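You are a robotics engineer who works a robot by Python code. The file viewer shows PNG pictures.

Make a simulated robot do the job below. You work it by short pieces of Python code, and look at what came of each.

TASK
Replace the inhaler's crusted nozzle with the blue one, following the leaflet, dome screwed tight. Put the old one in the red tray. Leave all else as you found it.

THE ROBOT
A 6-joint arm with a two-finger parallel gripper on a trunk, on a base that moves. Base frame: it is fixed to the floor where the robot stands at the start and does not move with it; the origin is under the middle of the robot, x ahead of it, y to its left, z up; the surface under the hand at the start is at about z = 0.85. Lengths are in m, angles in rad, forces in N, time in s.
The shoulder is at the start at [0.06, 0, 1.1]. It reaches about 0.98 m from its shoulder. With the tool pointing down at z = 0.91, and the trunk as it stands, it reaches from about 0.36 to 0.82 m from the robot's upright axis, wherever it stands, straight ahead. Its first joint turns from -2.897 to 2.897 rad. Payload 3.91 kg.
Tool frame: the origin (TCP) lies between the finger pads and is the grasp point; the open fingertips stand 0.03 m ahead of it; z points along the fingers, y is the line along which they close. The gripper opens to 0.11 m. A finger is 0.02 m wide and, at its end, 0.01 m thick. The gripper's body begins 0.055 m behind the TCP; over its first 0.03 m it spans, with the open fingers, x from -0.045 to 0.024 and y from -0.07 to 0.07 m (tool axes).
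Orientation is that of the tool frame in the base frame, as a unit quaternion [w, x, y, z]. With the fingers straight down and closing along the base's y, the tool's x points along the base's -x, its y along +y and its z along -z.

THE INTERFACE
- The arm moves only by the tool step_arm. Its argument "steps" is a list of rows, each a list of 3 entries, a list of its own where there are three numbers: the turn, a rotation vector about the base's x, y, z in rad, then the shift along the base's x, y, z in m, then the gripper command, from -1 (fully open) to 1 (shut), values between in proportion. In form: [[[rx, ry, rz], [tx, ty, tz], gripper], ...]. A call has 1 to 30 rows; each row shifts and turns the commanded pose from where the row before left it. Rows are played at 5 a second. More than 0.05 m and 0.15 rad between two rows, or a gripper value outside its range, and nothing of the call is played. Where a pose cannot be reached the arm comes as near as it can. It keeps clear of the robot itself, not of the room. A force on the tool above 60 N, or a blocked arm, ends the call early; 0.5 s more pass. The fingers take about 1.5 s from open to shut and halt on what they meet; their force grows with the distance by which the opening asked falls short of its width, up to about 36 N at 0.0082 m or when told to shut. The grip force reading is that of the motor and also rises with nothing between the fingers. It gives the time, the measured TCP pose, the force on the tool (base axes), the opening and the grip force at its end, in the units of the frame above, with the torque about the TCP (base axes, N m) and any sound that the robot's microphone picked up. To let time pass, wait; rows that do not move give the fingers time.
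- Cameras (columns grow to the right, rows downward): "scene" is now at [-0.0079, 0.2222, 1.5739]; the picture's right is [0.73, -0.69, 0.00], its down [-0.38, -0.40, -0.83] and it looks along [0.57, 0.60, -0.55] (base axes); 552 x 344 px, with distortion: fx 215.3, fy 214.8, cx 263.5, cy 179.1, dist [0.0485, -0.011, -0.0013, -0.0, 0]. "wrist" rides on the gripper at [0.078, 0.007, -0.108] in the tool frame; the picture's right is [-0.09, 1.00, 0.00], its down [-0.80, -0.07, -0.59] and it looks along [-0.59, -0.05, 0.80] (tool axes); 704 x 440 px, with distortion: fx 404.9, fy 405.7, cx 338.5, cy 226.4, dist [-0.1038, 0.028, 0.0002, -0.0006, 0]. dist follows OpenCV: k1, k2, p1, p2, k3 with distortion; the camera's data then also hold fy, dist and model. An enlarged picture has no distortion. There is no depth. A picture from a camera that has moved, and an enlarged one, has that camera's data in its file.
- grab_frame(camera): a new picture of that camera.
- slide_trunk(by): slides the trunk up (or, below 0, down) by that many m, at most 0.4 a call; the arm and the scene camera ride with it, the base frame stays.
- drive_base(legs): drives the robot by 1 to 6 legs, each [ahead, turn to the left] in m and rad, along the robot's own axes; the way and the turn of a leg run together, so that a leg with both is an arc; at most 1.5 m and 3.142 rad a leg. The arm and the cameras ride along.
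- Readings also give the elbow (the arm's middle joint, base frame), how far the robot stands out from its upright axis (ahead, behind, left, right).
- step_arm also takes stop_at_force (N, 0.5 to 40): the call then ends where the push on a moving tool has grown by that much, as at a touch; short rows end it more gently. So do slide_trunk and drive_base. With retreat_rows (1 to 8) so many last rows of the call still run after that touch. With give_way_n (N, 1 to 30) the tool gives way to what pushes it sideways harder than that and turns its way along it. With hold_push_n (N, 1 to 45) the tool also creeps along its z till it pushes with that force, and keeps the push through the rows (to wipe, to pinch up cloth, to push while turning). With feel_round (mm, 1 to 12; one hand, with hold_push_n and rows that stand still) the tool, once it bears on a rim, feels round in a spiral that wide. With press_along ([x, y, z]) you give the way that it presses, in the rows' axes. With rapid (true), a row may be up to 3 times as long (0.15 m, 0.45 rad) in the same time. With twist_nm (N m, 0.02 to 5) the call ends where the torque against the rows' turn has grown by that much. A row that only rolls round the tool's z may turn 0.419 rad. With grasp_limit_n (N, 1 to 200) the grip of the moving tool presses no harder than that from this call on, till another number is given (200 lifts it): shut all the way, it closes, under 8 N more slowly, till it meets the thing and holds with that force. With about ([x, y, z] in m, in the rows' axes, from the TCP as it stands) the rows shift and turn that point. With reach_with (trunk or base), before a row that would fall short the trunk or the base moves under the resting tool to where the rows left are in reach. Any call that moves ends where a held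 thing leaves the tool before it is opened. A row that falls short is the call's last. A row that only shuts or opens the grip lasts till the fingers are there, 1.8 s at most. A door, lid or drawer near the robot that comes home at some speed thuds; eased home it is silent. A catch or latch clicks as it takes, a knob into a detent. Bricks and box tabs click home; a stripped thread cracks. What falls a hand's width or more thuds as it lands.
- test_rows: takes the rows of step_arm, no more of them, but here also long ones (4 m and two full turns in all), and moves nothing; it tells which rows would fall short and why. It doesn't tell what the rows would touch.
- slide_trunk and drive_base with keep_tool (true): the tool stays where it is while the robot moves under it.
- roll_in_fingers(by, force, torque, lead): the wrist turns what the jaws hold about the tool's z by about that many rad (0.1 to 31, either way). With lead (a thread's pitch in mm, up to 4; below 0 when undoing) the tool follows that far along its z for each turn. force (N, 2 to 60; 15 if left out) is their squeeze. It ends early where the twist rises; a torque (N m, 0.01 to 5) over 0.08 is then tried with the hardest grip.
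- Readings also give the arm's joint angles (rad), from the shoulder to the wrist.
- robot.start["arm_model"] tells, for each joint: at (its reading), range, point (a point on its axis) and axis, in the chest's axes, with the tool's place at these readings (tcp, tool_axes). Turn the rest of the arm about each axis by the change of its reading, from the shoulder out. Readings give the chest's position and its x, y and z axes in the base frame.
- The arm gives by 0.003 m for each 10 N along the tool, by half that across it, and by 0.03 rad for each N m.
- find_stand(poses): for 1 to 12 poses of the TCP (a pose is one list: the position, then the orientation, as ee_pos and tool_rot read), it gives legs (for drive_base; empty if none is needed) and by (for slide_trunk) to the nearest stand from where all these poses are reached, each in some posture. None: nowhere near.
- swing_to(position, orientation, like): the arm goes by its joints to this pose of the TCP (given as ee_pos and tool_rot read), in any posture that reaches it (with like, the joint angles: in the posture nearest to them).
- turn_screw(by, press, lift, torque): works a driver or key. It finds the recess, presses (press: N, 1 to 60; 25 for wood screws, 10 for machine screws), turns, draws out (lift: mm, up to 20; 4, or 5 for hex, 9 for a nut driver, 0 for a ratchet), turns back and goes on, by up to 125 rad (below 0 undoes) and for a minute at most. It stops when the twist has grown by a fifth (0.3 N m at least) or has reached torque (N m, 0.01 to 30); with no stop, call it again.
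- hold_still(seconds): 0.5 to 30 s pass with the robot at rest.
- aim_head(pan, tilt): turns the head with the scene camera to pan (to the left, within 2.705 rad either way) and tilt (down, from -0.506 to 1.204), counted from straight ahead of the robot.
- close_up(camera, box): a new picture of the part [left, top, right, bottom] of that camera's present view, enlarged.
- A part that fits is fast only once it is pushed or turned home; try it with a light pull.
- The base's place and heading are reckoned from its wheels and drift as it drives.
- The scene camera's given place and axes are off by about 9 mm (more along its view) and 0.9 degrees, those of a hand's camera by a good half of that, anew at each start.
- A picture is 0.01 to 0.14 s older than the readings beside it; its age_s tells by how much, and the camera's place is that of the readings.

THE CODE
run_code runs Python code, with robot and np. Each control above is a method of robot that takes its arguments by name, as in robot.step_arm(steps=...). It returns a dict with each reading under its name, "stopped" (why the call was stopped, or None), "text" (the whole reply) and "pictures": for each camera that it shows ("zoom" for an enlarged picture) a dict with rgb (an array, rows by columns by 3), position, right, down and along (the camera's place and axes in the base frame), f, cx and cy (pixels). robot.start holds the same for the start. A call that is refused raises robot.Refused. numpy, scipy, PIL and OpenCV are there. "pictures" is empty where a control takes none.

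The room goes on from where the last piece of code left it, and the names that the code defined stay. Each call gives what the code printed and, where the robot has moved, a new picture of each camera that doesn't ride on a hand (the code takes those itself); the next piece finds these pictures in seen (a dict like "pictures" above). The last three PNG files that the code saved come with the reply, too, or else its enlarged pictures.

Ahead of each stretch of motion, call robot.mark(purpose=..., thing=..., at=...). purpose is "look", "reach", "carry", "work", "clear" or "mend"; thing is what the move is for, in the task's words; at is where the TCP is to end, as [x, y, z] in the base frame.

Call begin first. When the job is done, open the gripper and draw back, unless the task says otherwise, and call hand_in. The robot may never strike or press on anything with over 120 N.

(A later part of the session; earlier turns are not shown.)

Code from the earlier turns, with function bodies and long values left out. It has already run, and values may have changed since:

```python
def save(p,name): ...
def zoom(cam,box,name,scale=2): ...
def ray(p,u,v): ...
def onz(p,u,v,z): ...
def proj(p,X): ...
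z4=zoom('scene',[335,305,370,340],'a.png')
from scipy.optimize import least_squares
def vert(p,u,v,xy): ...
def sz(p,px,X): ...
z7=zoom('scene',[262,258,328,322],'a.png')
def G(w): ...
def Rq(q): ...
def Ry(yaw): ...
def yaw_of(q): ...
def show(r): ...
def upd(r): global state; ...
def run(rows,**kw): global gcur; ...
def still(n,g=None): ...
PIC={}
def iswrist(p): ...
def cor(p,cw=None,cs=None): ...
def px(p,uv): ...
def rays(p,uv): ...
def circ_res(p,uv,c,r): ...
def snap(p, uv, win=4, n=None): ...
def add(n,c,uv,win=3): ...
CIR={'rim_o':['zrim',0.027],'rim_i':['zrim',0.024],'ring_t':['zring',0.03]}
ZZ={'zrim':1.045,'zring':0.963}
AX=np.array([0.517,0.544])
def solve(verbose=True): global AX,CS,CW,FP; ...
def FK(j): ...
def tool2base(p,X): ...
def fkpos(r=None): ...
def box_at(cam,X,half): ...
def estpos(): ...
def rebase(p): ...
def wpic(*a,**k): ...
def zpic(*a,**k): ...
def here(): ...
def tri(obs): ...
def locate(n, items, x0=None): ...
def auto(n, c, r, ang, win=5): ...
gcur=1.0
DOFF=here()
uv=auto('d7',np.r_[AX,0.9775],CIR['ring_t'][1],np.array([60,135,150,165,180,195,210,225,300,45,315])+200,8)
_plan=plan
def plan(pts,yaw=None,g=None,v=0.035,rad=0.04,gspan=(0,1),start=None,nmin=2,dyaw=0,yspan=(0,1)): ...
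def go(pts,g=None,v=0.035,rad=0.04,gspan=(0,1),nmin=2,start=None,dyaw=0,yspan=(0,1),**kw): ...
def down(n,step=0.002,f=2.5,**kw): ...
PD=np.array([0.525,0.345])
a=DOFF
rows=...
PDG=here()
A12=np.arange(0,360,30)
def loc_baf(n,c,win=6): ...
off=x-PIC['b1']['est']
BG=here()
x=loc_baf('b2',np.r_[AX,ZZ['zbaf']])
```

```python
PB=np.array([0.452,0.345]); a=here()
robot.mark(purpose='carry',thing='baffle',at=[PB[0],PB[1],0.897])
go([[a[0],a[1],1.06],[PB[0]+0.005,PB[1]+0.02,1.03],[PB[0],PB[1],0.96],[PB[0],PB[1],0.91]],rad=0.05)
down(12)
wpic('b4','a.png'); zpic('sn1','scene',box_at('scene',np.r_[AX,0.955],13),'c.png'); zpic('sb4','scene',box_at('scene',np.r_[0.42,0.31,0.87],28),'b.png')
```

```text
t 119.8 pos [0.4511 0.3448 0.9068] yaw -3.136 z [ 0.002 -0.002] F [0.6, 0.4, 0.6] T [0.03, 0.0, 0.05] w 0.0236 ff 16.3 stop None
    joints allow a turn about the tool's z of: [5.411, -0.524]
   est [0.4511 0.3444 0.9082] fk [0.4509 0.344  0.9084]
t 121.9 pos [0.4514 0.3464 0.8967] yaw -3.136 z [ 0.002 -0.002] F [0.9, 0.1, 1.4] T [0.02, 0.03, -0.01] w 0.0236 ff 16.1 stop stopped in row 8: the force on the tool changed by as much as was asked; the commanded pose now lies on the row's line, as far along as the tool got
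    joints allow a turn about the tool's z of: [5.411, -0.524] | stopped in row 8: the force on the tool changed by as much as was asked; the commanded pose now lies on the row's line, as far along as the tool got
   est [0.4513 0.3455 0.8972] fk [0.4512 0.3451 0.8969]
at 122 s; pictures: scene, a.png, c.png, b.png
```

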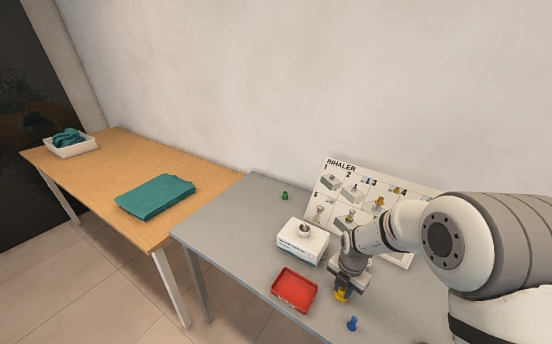

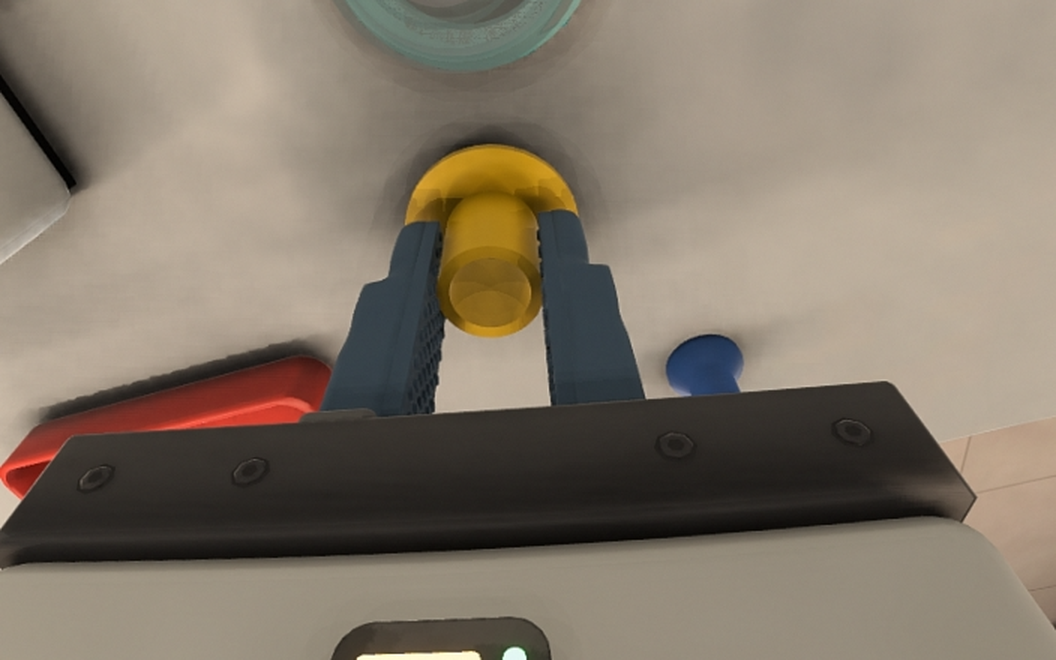

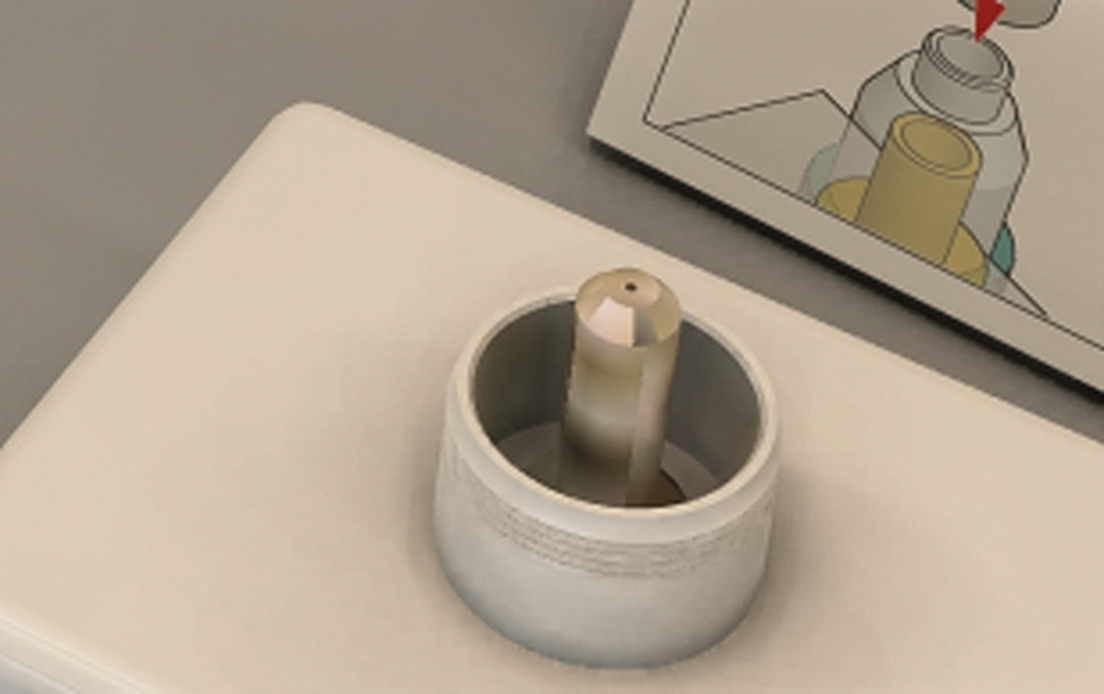

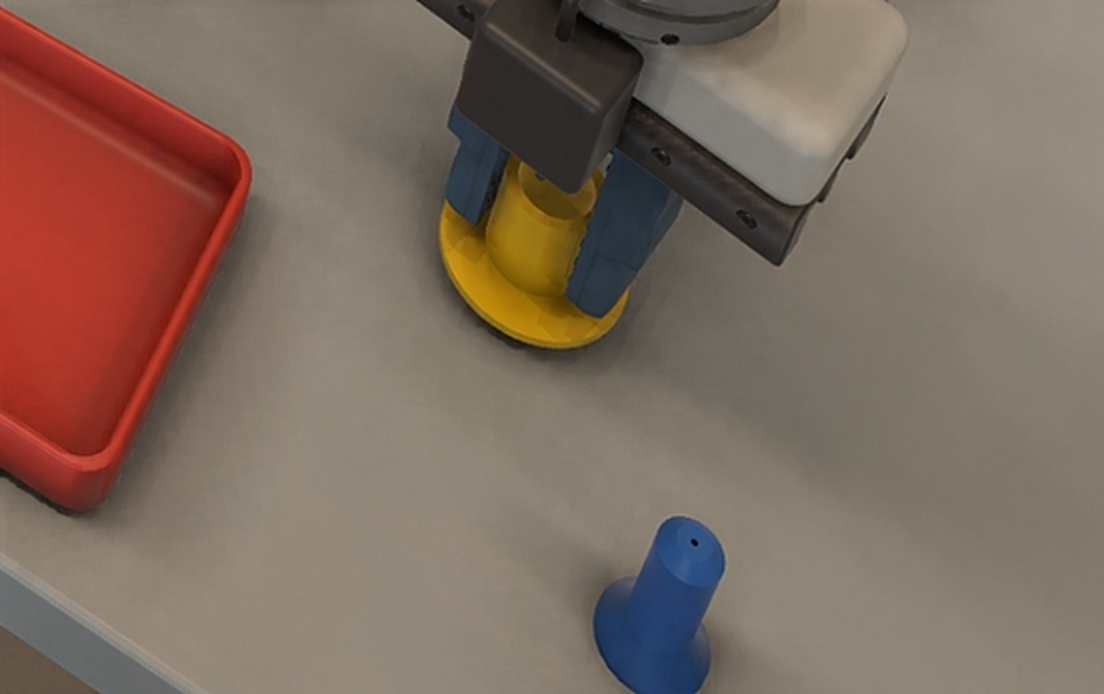

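```python
PBG=here()
CIR['cup_i']=['zcup',0.021]; ZZ['zcup']=0.954
add('sn1','cup_i',[(472,390),(485,348),(520,316),(560,302),(715,338),(750,375),(762,420),(745,470),(700,499),(640,508),(570,497),(510,462),(480,425)],2)
solve(False); print(ZZ['zcup'],CIR['cup_i'],'tip',vert(cor(PIC['sn1']),*px(PIC['sn1'],(630,287)),AX),'shoulder',vert(cor(PIC['sn1']),*px(PIC['sn1'],(628,310)),AX))
p=cor(PIC['sn1']); print('dia',107/2/p['f']*((np.r_[AX,0.972]-p['position'])@p['along']))
zpic('bl0','wrist',[420,205,520,268],'a.png')
robot.mark(purpose='clear',thing='baffle',at=[PBG[0],PBG[1],0.95])
run(still(1,G(0.036)))
zpic('brel','wrist',[230,90,430,240])
robot.mark(purpose='reach',thing='crusted nozzle',at=[AX[0],AX[1],0.988])
go([[PBG[0],PBG[1],0.99],[0.49,0.46,1.04],[AX[0],AX[1],1.04],[AX[0],AX[1],0.994]],g=G(0.032),gspan=(0.3,0.8),v=0.04,rad=0.04)
zpic('n1','wrist',box_at('wrist',np.r_[AX,0.96],70),'b.png'); zpic('sn2','scene',box_at('scene',np.r_[AX,0.97],16),'c.png')
```

```text
0.9533480249834412 ['zcup', np.float64(0.020569793153272113)] tip [0.5168 0.5531 0.9764] shoulder [0.5169 0.553  0.9719]
dia 0.01532016283769596
t 122.5 pos [0.4521 0.3442 0.8968] yaw -3.136 z [ 0.002 -0.002] F [1.0, -0.3, 0.3] T [0.0, 0.01, 0.0] w 0.0358 ff 0.1 stop None
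    mean force: [-0.09, -0.16, 0.19] | joints allow a turn about the tool's z of: [5.411, -0.524]
t 125.7 pos [0.5152 0.5548 0.9946] yaw -3.138 z [-0.002 -0.   ] F [-0.1, -0.6, -0.4] T [-0.02, 0.0, -0.01] w 0.0468 ff 0.0 stop None
    joints allow a turn about the tool's z of: [5.236, -0.698]
   est [0.5148 0.5546 0.9954] fk [0.5149 0.5542 0.9956]
at 126 s; pictures: scene, a.png, b.png, c.png
```

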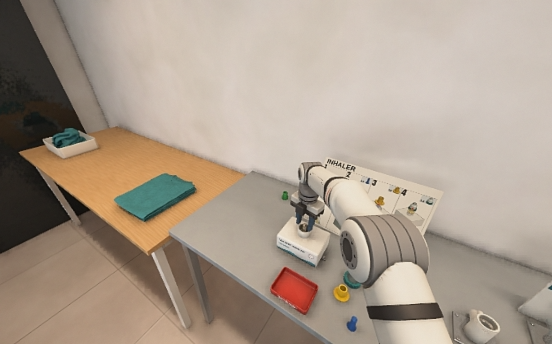

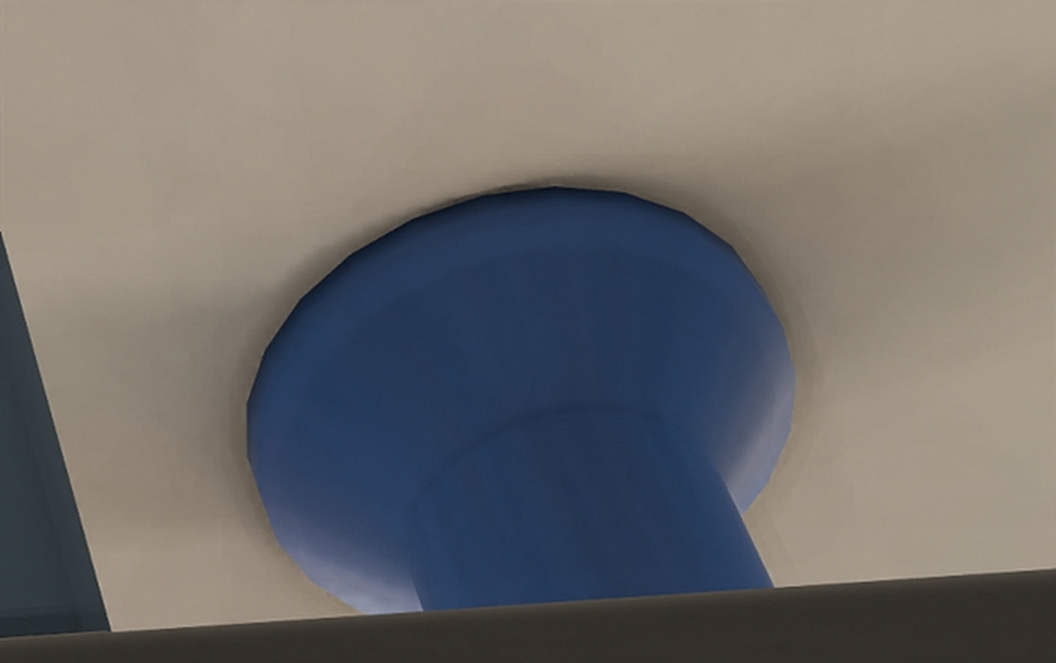

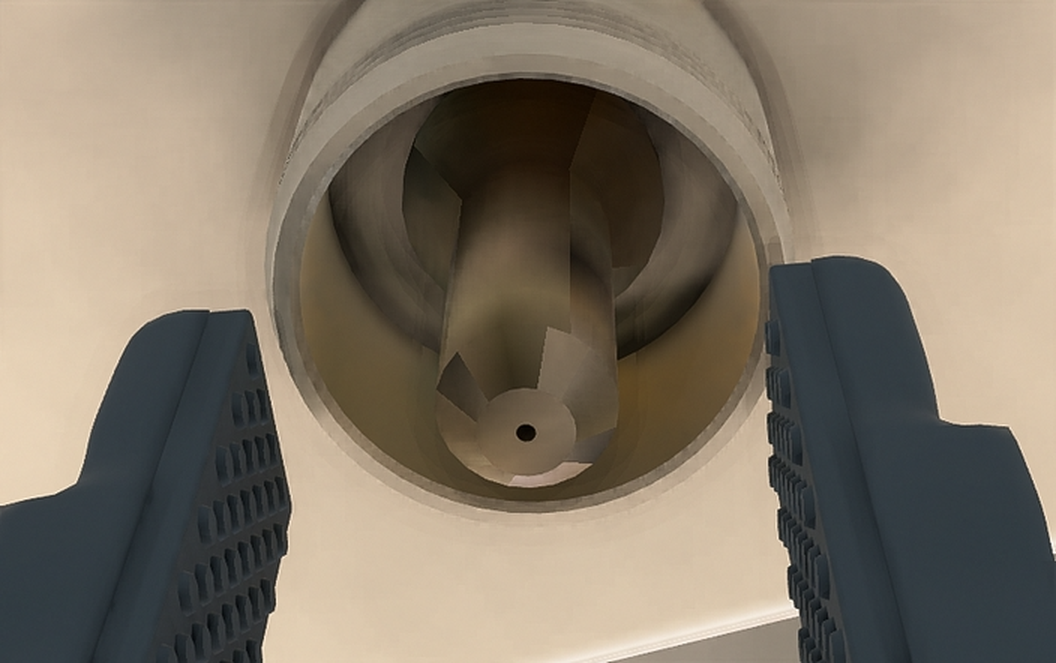

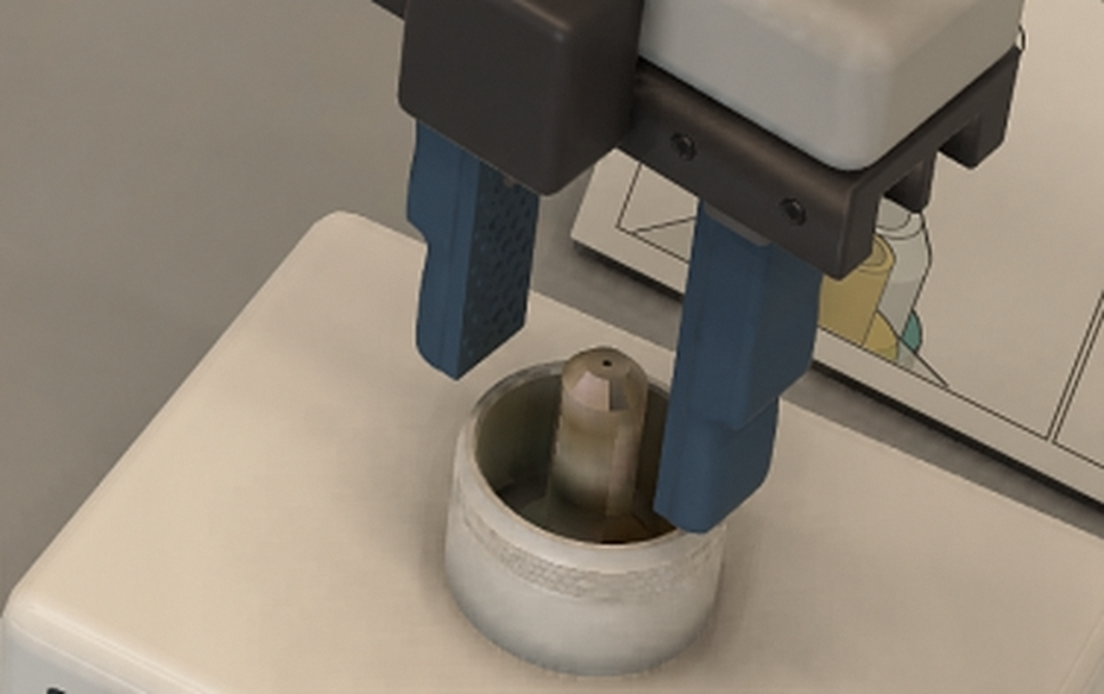

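```python
p=PIC['n1']; tip=onz(cor(p),*px(p,(526,432.5)),0.9764); off=tip-p['est']; print(tip,off)
u=auto('n1',np.r_[AX,ZZ['zcup']],CIR['cup_i'][1],[0,25,50,75,100,130,230,260,285,310,335],4); locate('n1',[(u,0,CIR['cup_i'][1])],np.r_[AX,0.953])
run([[[0,0,0],[off[0]*0.45,off[1]*0.45,-0.004],G(0.038)],[[0,0,0],[off[0]*0.45,off[1]*0.45,-0.0035],G(0.028)],[[0,0,0],[0,0,0],1.0]]+still(2,1.0),grasp_limit_n=25)
NG=here(); print(NG,fkpos())
zpic('n2','wrist',box_at('wrist',np.r_[AX,0.96],70),'a.png')
robot.mark(purpose='work',thing='crusted nozzle',at=[AX[0],AX[1],NG[2]+0.04])
run([[[0,0,0],[0,0,d],1.0] for d in (0.002,0.003,0.004,0.005,0.005,0.005,0.005,0.005,0.005)],stop_at_force=25)
print(here())
zpic('n3','wrist',box_at('wrist',np.r_[AX,0.97],100),'b.png'); zpic('sn3','scene',box_at('scene',np.r_[AX,0.97],16),'c.png')
```

```text
[0.517  0.5531 0.9764] [ 0.0022 -0.0015 -0.019 ]
n1 at [0.5171 0.5532 0.9537] from TCP [ 0.0023 -0.0015 -0.0417] tool [0.0024 0.0015 0.0417] rms 0.09
t 128.3 pos [0.517  0.5529 0.9885] yaw -3.134 z [-0.002  0.006] F [0.0, 3.4, 1.0] T [0.09, -0.01, -0.04] w 0.0136 ff 19.8 stop None
    mean force: [-0.12, 3.44, 0.59] | joints allow a turn about the tool's z of: [5.236, -0.698]
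[0.5176 0.5519 0.9884] [0.5177 0.5511 0.9884]
t 130.5 pos [0.518  0.5514 1.0268] yaw -3.136 z [-0.004  0.002] F [-0.6, 0.6, -0.2] T [0.02, -0.02, 0.01] w 0.0135 ff 19.6 stop None
    joints allow a turn about the tool's z of: [5.236, -0.698]
[0.5181 0.5511 1.0271]
at 131 s; pictures: scene, a.png, b.png, c.png
```

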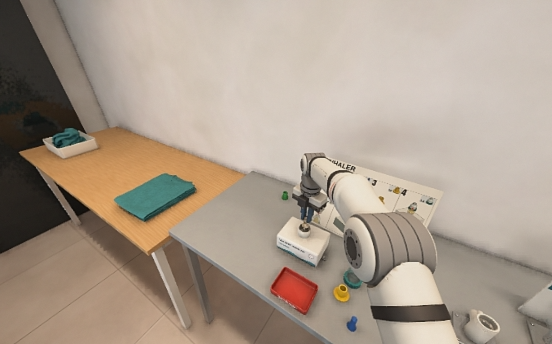

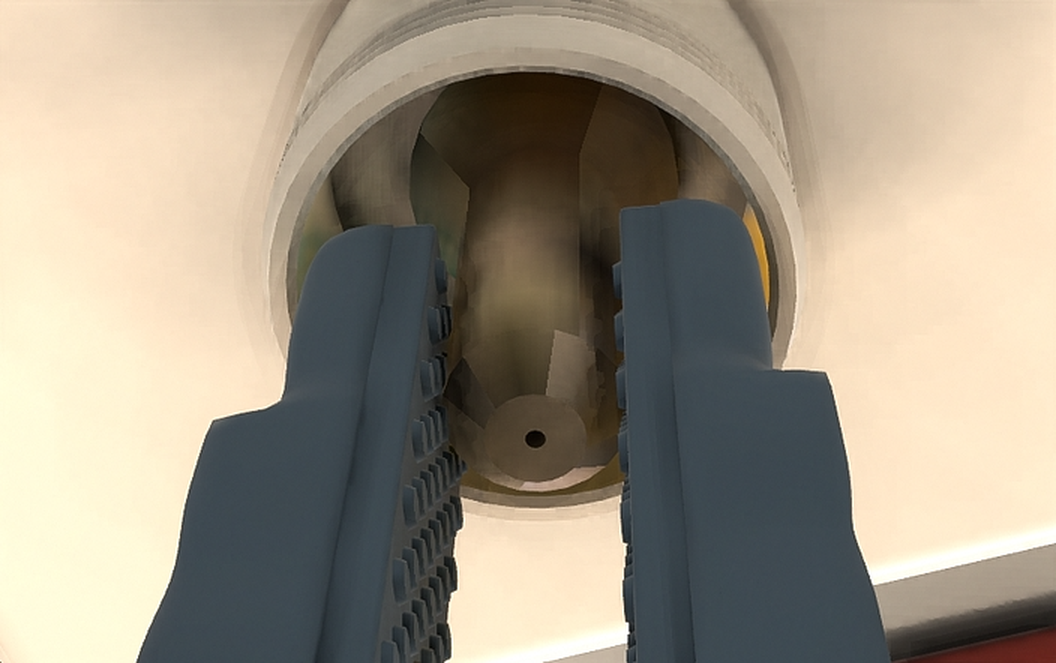

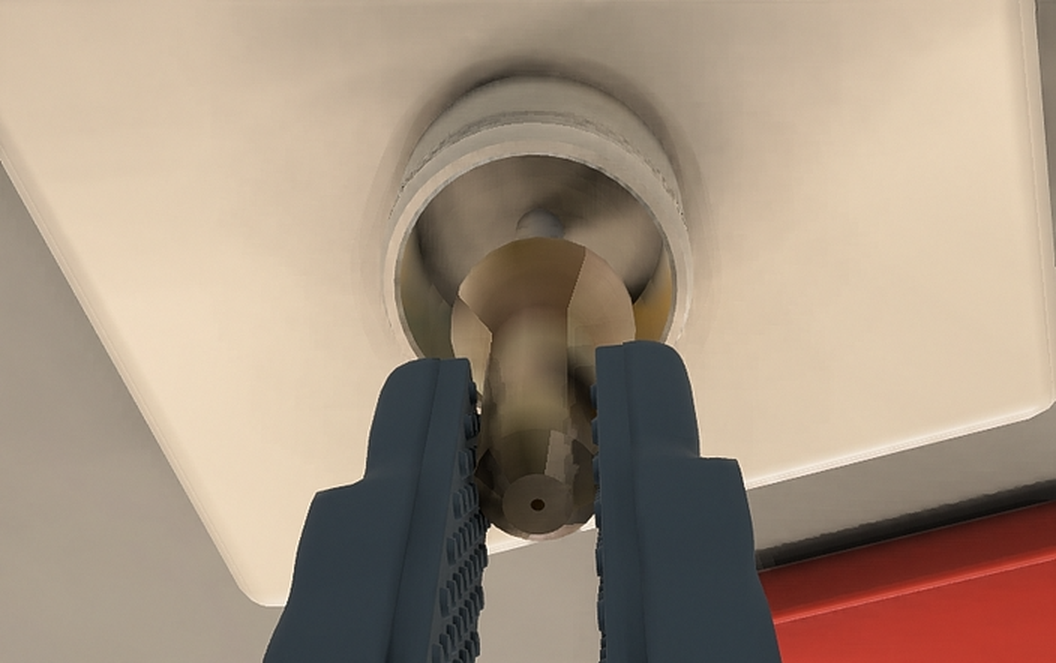

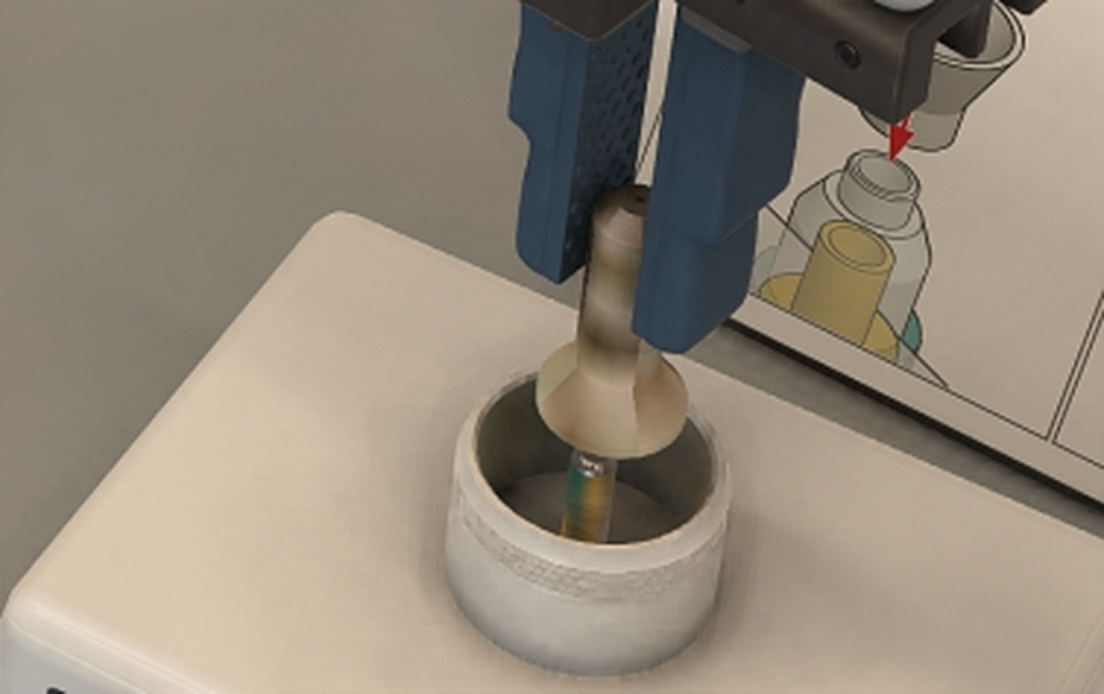

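```python
T=np.array([onz(cor(z7),u/2,v/2,0.875) for u,v in [(440,92),(810,305),(672,590),(278,335)]]); PT=T.mean(0)[:2]; print(T,PT)
a=here()
robot.mark(purpose='carry',thing='crusted nozzle',at=[PT[0],PT[1],0.913])
go([[a[0],a[1],1.045],[PT[0]+0.015,PT[1]+0.008,1.025],[PT[0],PT[1],0.97],[PT[0],PT[1],0.924]],rad=0.05)
down(10)
wpic('t1','a.png'); zpic('sc1','scene',box_at('scene',np.r_[AX,0.945],12),'c.png'); zpic('st1','scene',box_at('scene',np.r_[PT,0.87],34),'b.png')
```

```text
[[0.3839 0.5299 0.875 ]
 [0.4099 0.4047 0.875 ]
 [0.315  0.3841 0.875 ]
 [0.2882 0.509  0.875 ]] [0.3492 0.4569]
t 133.2 pos [0.3481 0.4568 0.9229] yaw -3.136 z [-0.004  0.002] F [0.4, 0.4, 0.1] T [-0.01, 0.02, 0.04] w 0.0135 ff 19.8 stop None
    joints allow a turn about the tool's z of: [5.061, -0.873]
   est [0.3478 0.4571 0.9231] fk [0.3478 0.4568 0.9228]
t 135.1 pos [0.3495 0.4581 0.9149] yaw -3.136 z [-0.004  0.002] F [0.2, -0.3, 1.0] T [-0.01, -0.03, -0.01] w 0.0135 ff 20.1 stop stopped in row 7: the force on the tool changed by as much as was asked; the commanded pose now lies on the row's line, as far along as the tool got
    joints allow a turn about the tool's z of: [5.061, -0.873] | stopped in row 7: the force on the tool changed by as much as was asked; the commanded pose now lies on the row's line, as far along as the tool got
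   est [0.3491 0.4574 0.9138] fk [0.3492 0.457  0.9128]
at 135 s; pictures: scene, a.png, c.png, b.png
```

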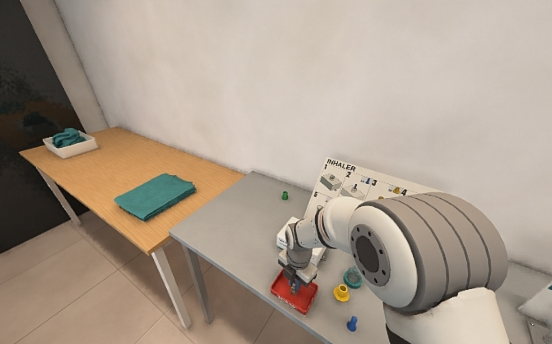

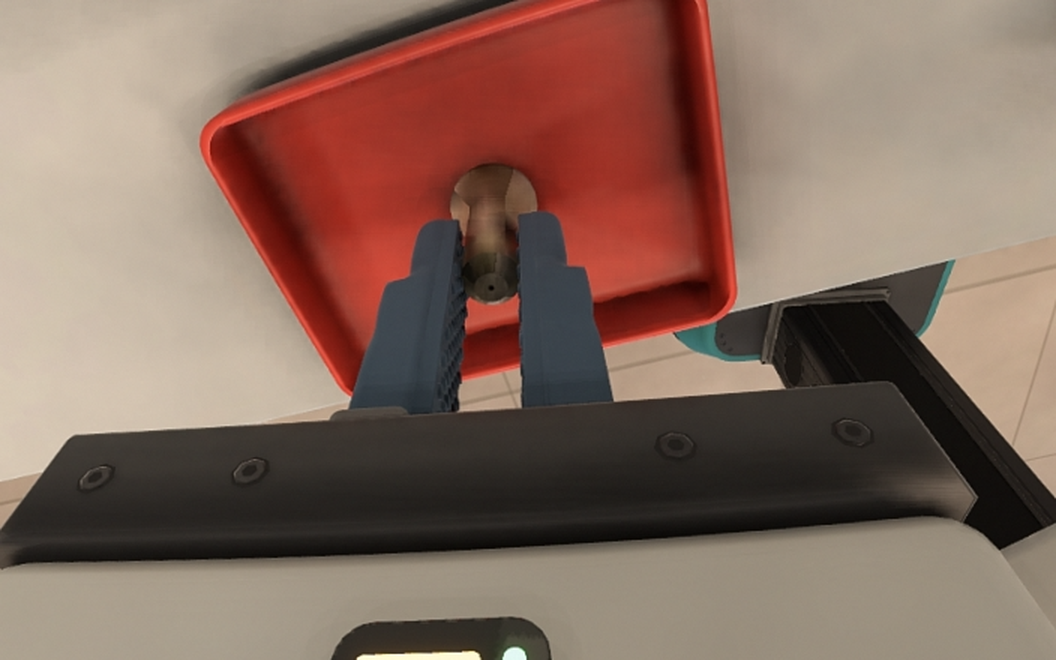

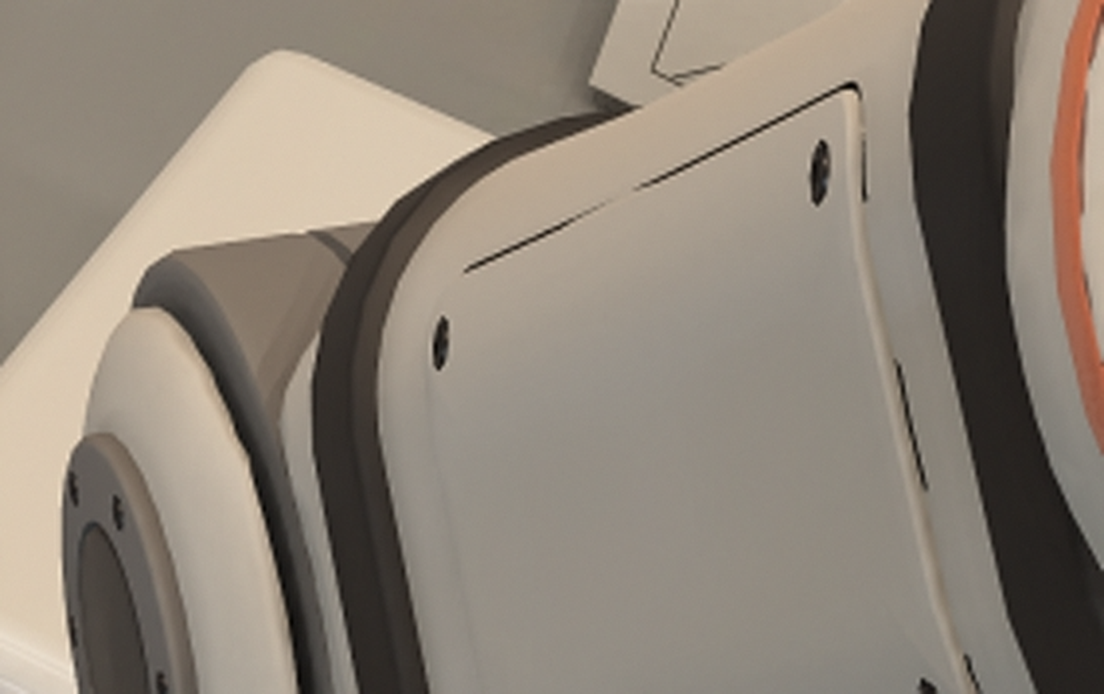

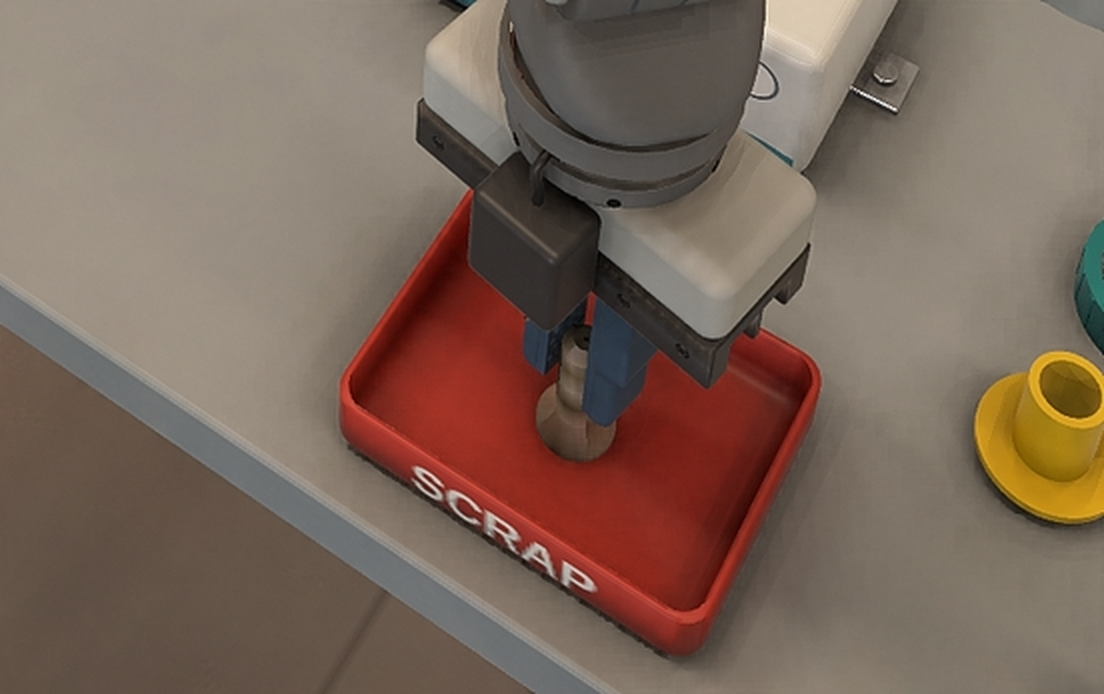

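```python
p=cor(PIC['bl0']); u=px(p,[(247,420),(262,352),(300,300),(355,252),(425,213),(490,194),(555,186),(625,192),(685,212),(735,250)])
s=least_squares(lambda x:circ_res(p,u,[x[0],x[1],0.85],x[2]),[0.39,0.27,0.014]); print(s.x)
PN=s.x[:2]; print('scene',onz(cor(z4),531/2,423/2,0.851),vert(cor(z4),599/2,263/2,PN))
a=here()
robot.mark(purpose='clear',thing='crusted nozzle',at=[a[0],a[1],0.96])
run(still(1,G(0.034)))
robot.mark(purpose='reach',thing='blue nozzle',at=[PN[0],PN[1],0.91])
go([[a[0],a[1],0.975],[PN[0],PN[1],0.975],[PN[0],PN[1],0.922]],v=0.035,rad=0.035)
zpic('bl1','wrist',box_at('wrist',np.r_[PN,0.88],70),'a.png'); zpic('sc1','scene',box_at('scene',np.r_[AX,0.945],12),'c.png')
```

```text
[0.3928 0.2789 0.013 ]
scene [0.3911 0.2771 0.851 ] [0.3929 0.2778 0.8954]
t 135.8 pos [0.3495 0.4582 0.9146] yaw -3.136 z [-0.006  0.002] F [0.2, 0.0, -0.4] T [-0.02, -0.04, -0.03] w 0.0337 ff 0.1 stop None
    mean force: [0.05, -0.04, 0.46] | joints allow a turn about the tool's z of: [5.061, -0.873]
t 138.2 pos [0.3956 0.2792 0.921 ] yaw -3.136 z [-0.006  0.002] F [-0.7, -0.5, 0.8] T [-0.01, 0.06, 0.02] w 0.0337 ff 0.0 stop None
    joints allow a turn about the tool's z of: [5.411, -0.524]
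   est [0.3952 0.2795 0.9216] fk [0.3947 0.2792 0.9214]
at 138 s; pictures: scene, a.png, c.png
```

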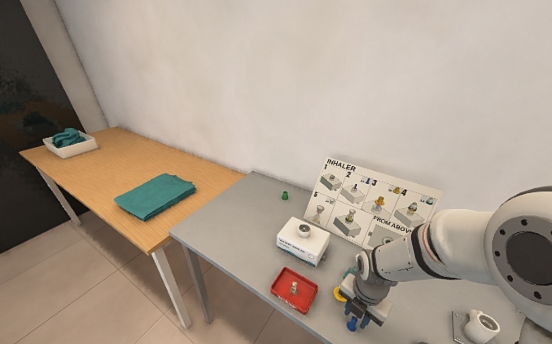

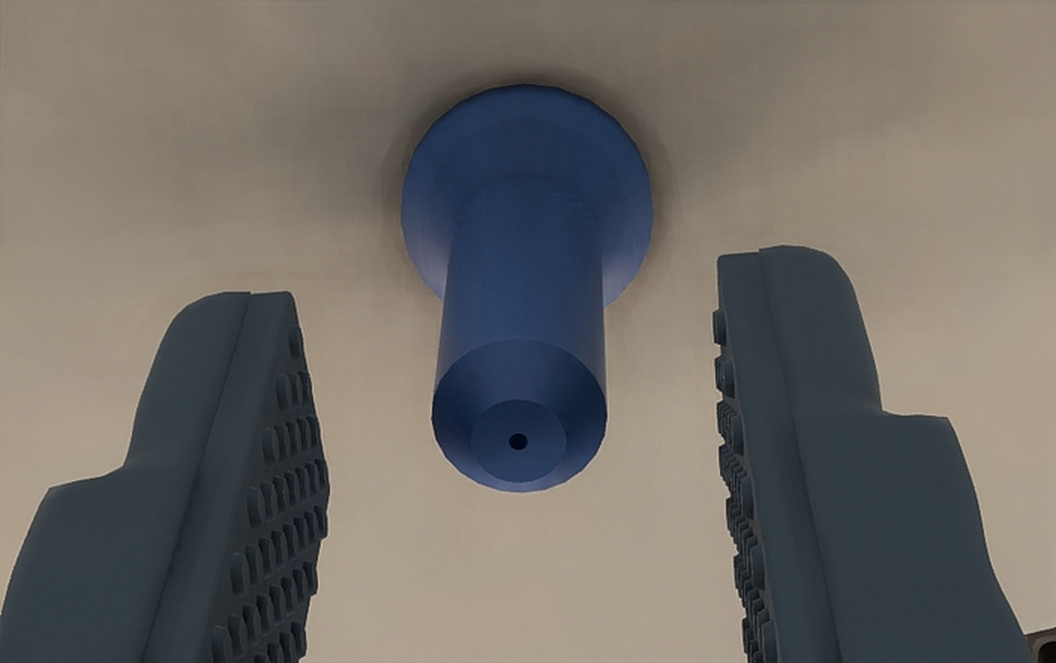

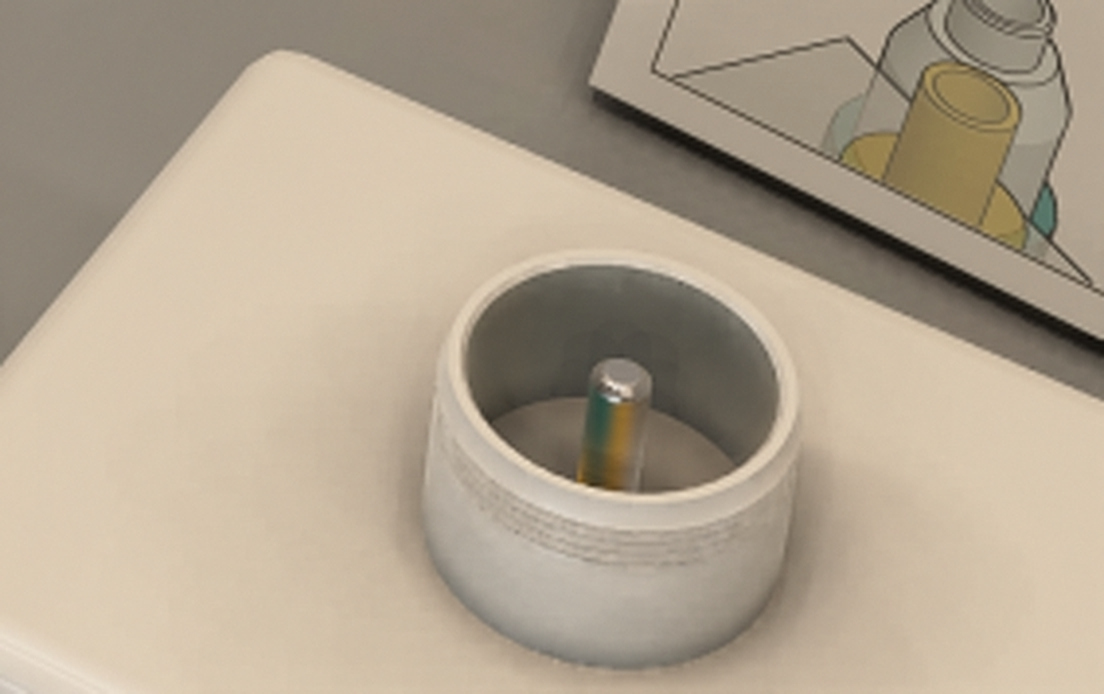

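```python
p=PIC['bl1']; q=cor(p)
ub=snap(p,[(404,178),(420,138),(450,106),(490,88),(525,84),(565,90),(605,110),(635,143),(650,180)],3)
us=snap(p,[(432,415),(442,378),(470,350),(520,338),(570,351),(597,380),(606,415),(595,455),(565,481),(520,492),(475,481),(443,453)],3)
def f(x): return np.r_[circ_res(q,ub,[x[0],x[1],0.85],x[2]),circ_res(q,us,[x[0],x[1],x[3]],x[4]),(proj(q,[x[0],x[1],x[5]])[0]-px(p,(518,441.5)))*2]
s=least_squares(f,[0.393,0.279,0.013,0.893,0.0076,0.897],x_scale=0.001); print(s.x,np.std(s.fun)); NB=s.x
print('pin top',vert(cor(PIC['sc1']),*px(PIC['sc1'],(621,372)),AX))
off=np.r_[NB[:2],NB[5]+0.0115]-p['est']; print(off)
assert np.linalg.norm(off[:2])<0.005 and -0.018<off[2]<-0.008
d=off*[0.8,0.8,1]
run([[[-0.001,-0.002,0],(d*0.5).tolist(),gcur],[[0,-0.001,0],(d*0.5).tolist(),G(0.026)]]+still(1,G(0.026)),grasp_limit_n=25)
zpic('bl2','wrist',box_at('wrist',np.r_[PN,0.88],70),'a.png')
p=PIC['bl2']; print(p['est'],(proj(cor(p),[NB[0],NB[1],NB[5]])+0.5)*1.5-0.5)
```

```text
[0.3928 0.2795 0.013  0.894  0.0075 0.898 ] 0.3648874875353844
pin top [0.5168 0.5532 0.9543]
[-0.0023  0.0001 -0.0121]
t 139.0 pos [0.3923 0.2794 0.9089] yaw -3.134 z [ 0.004 -0.002] F [-0.2, 0.7, -0.1] T [-0.04, -0.01, 0.0] w 0.0267 ff 0.0 stop None
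    joints allow a turn about the tool's z of: [5.411, -0.524]
[0.392  0.2798 0.9092] [[521.8657 450.7645]]
at 139 s; pictures: scene, a.png
```

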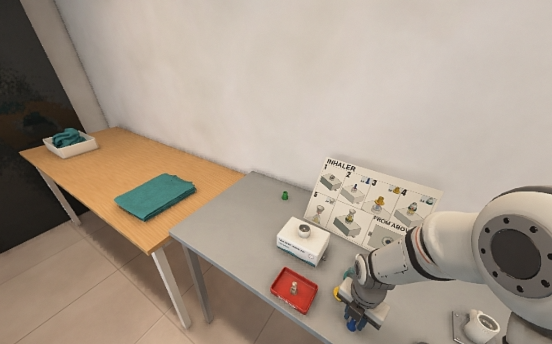

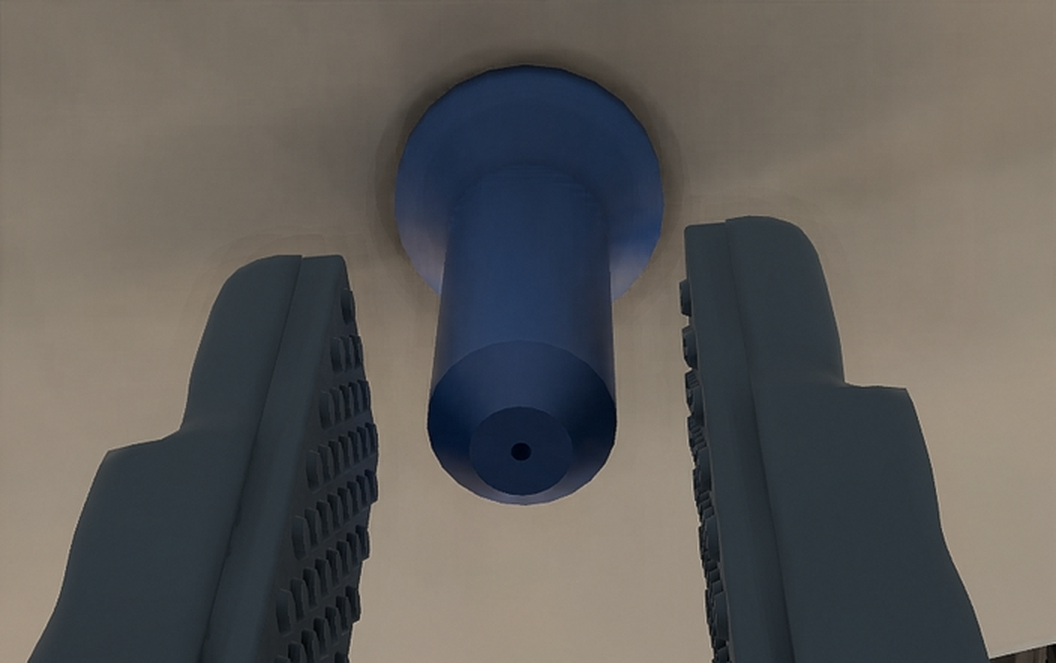

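```python
run([[[0,0,0],[0,0,0],1.0]]+still(2,1.0),grasp_limit_n=25)
a=here(); zpic('bl3','wrist',box_at('wrist',np.r_[PN,0.88],70),'a.png')
robot.mark(purpose='carry',thing='blue nozzle',at=[AX[0],AX[1],0.988])
go([[a[0],a[1],1.0],[0.47,0.45,1.05],[AX[0]-0.0005,AX[1],1.05],[AX[0]-0.0005,AX[1],1.021]],v=0.035,rad=0.04)
zpic('bl4','wrist',box_at('wrist',np.r_[AX,0.97],85),'b.png'); zpic('sbl4','scene',box_at('scene',np.r_[AX,0.965],14),'c.png')
```

```text
t 140.4 pos [0.3924 0.2797 0.909 ] yaw -3.134 z [ 0.004 -0.002] F [0.3, -0.2, 0.7] T [0.02, -0.01, 0.02] w 0.0136 ff 19.2 stop None
    mean force: [0.17, 0.17, 0.0] | joints allow a turn about the tool's z of: [5.411, -0.524]
t 143.6 pos [0.5172 0.5534 1.0199] yaw -3.134 z [ 0.004 -0.002] F [-1.2, 0.1, 0.4] T [0.02, 0.0, 0.01] w 0.0136 ff 19.4 stop None
    joints allow a turn about the tool's z of: [5.236, -0.698]
   est [0.5168 0.5527 1.0214] fk [0.5168 0.552  1.0215]
at 144 s; pictures: scene, a.png, b.png, c.png
```

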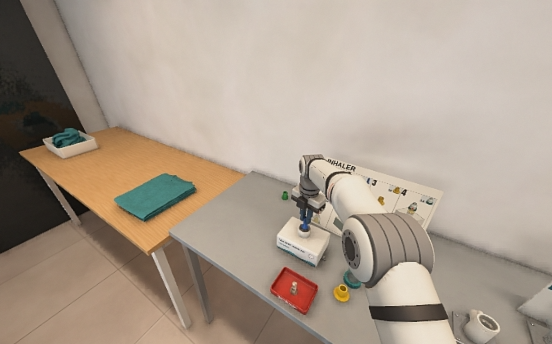

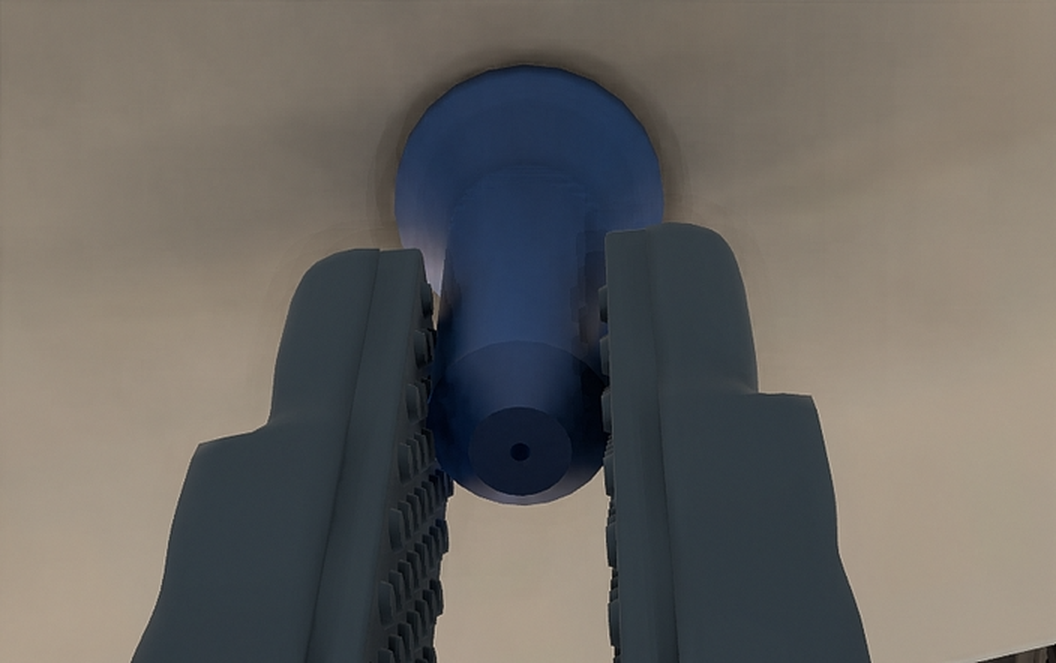

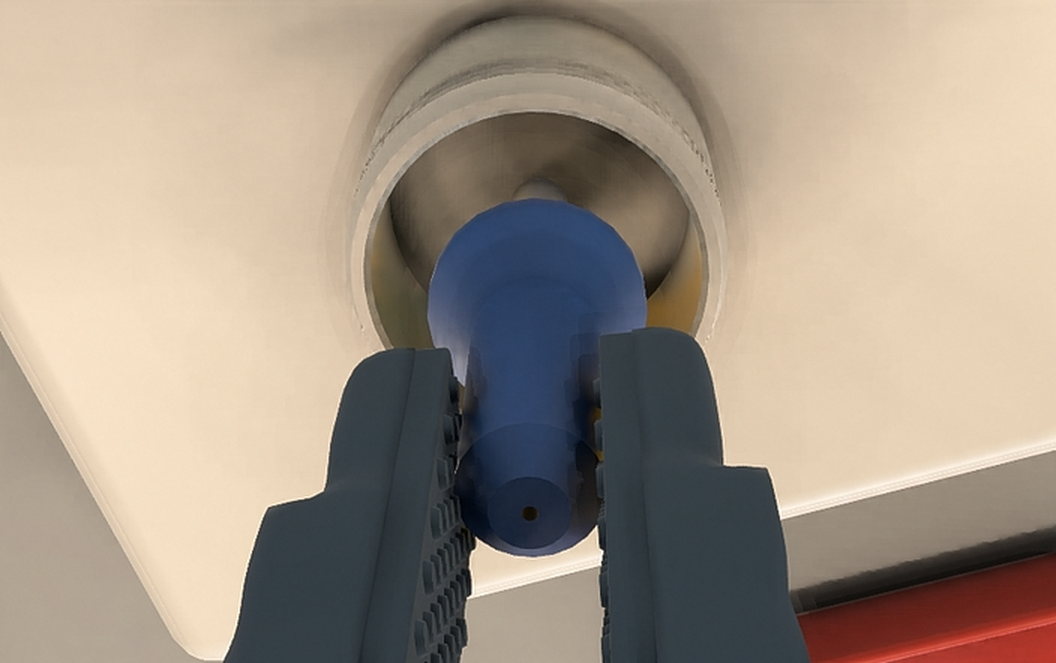

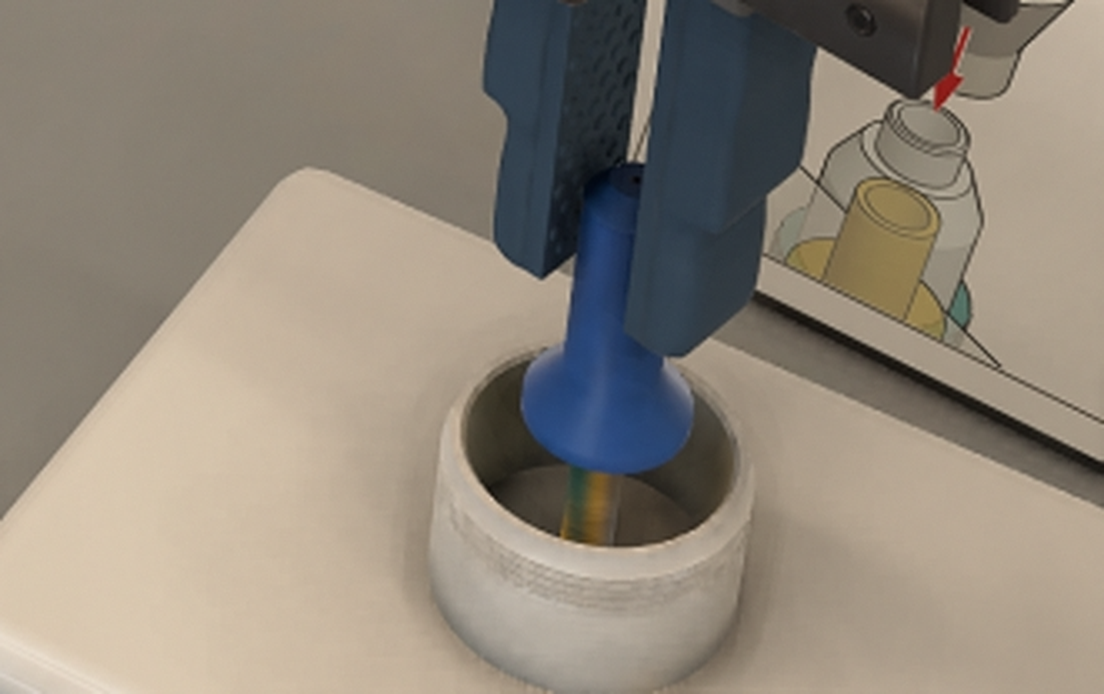

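```python
def loc_cup(n,ang=(0,20,40,60,80,280,300,320,340),win=4):
    u=auto(n,np.r_[AX,ZZ['zcup']],CIR['cup_i'][1],list(ang),win); q=cor(PIC[n])
    s=least_squares(lambda x:circ_res(q,u,[x[0],x[1],ZZ['zcup']],CIR['cup_i'][1]),AX,x_scale=0.001,loss='soft_l1'); print('cup',s.x,np.std(s.fun)); return s.x
c=loc_cup('bl4')
p=PIC['bl4']; q=cor(p); zb=p['est'][2]-0.0592
ub=snap(p,[(432,278),(447,242),(475,215),(505,202),(535,198),(570,203),(605,221),(630,250),(642,280)],3)
s=least_squares(lambda x:circ_res(q,ub,[x[0],x[1],zb],0.013),AX,x_scale=0.001); print('foot',s.x,np.std(s.fun),'tip',onz(q,*px(p,(530,513)),zb+0.048))
dn=c-s.x; print(dn)
```

```text
cup [0.5174 0.5528] 1.6285330267301086
foot [0.5178 0.5523] 0.3219343961389453 tip [0.5178 0.5523 1.0102]
[-0.0004  0.0005]
at 144 s; pictures: none, as the robot has not moved
```

```python
robot.mark(purpose='work',thing='blue nozzle',at=[AX[0],AX[1],0.9876])
rows=[[[0,0,0],[-0.0004,0.0005,-0.003],1.0]]+[[[0,0,0],[0,0,-0.003],1.0]]*10+[[[0,0,0],[0,0,-0.0015],1.0]]*4
run(rows,stop_at_force=6); print(here(),fkpos())
zpic('bl5','wrist',box_at('wrist',np.r_[AX,0.96],70),'b.png'); zpic('sbl5','scene',box_at('scene',np.r_[AX,0.965],14),'c.png')
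```

```text
t 147.0 pos [0.5153 0.5529 0.9881] yaw -3.134 z [ 0.004 -0.002] F [-0.4, -0.7, 1.9] T [0.01, 0.04, 0.02] w 0.0136 ff 19.3 stop stopped in row 14: the force on the tool changed by as much as was asked; the commanded pose now lies on the row's line, as far along as the tool got
    joints allow a turn about the tool's z of: [5.236, -0.698] | stopped in row 14: the force on the tool changed by as much as was asked; the commanded pose now lies on the row's line, as far along as the tool got
[0.5153 0.5532 0.9879] [0.5153 0.5531 0.9873]
at 147 s; pictures: scene, b.png, c.png
```

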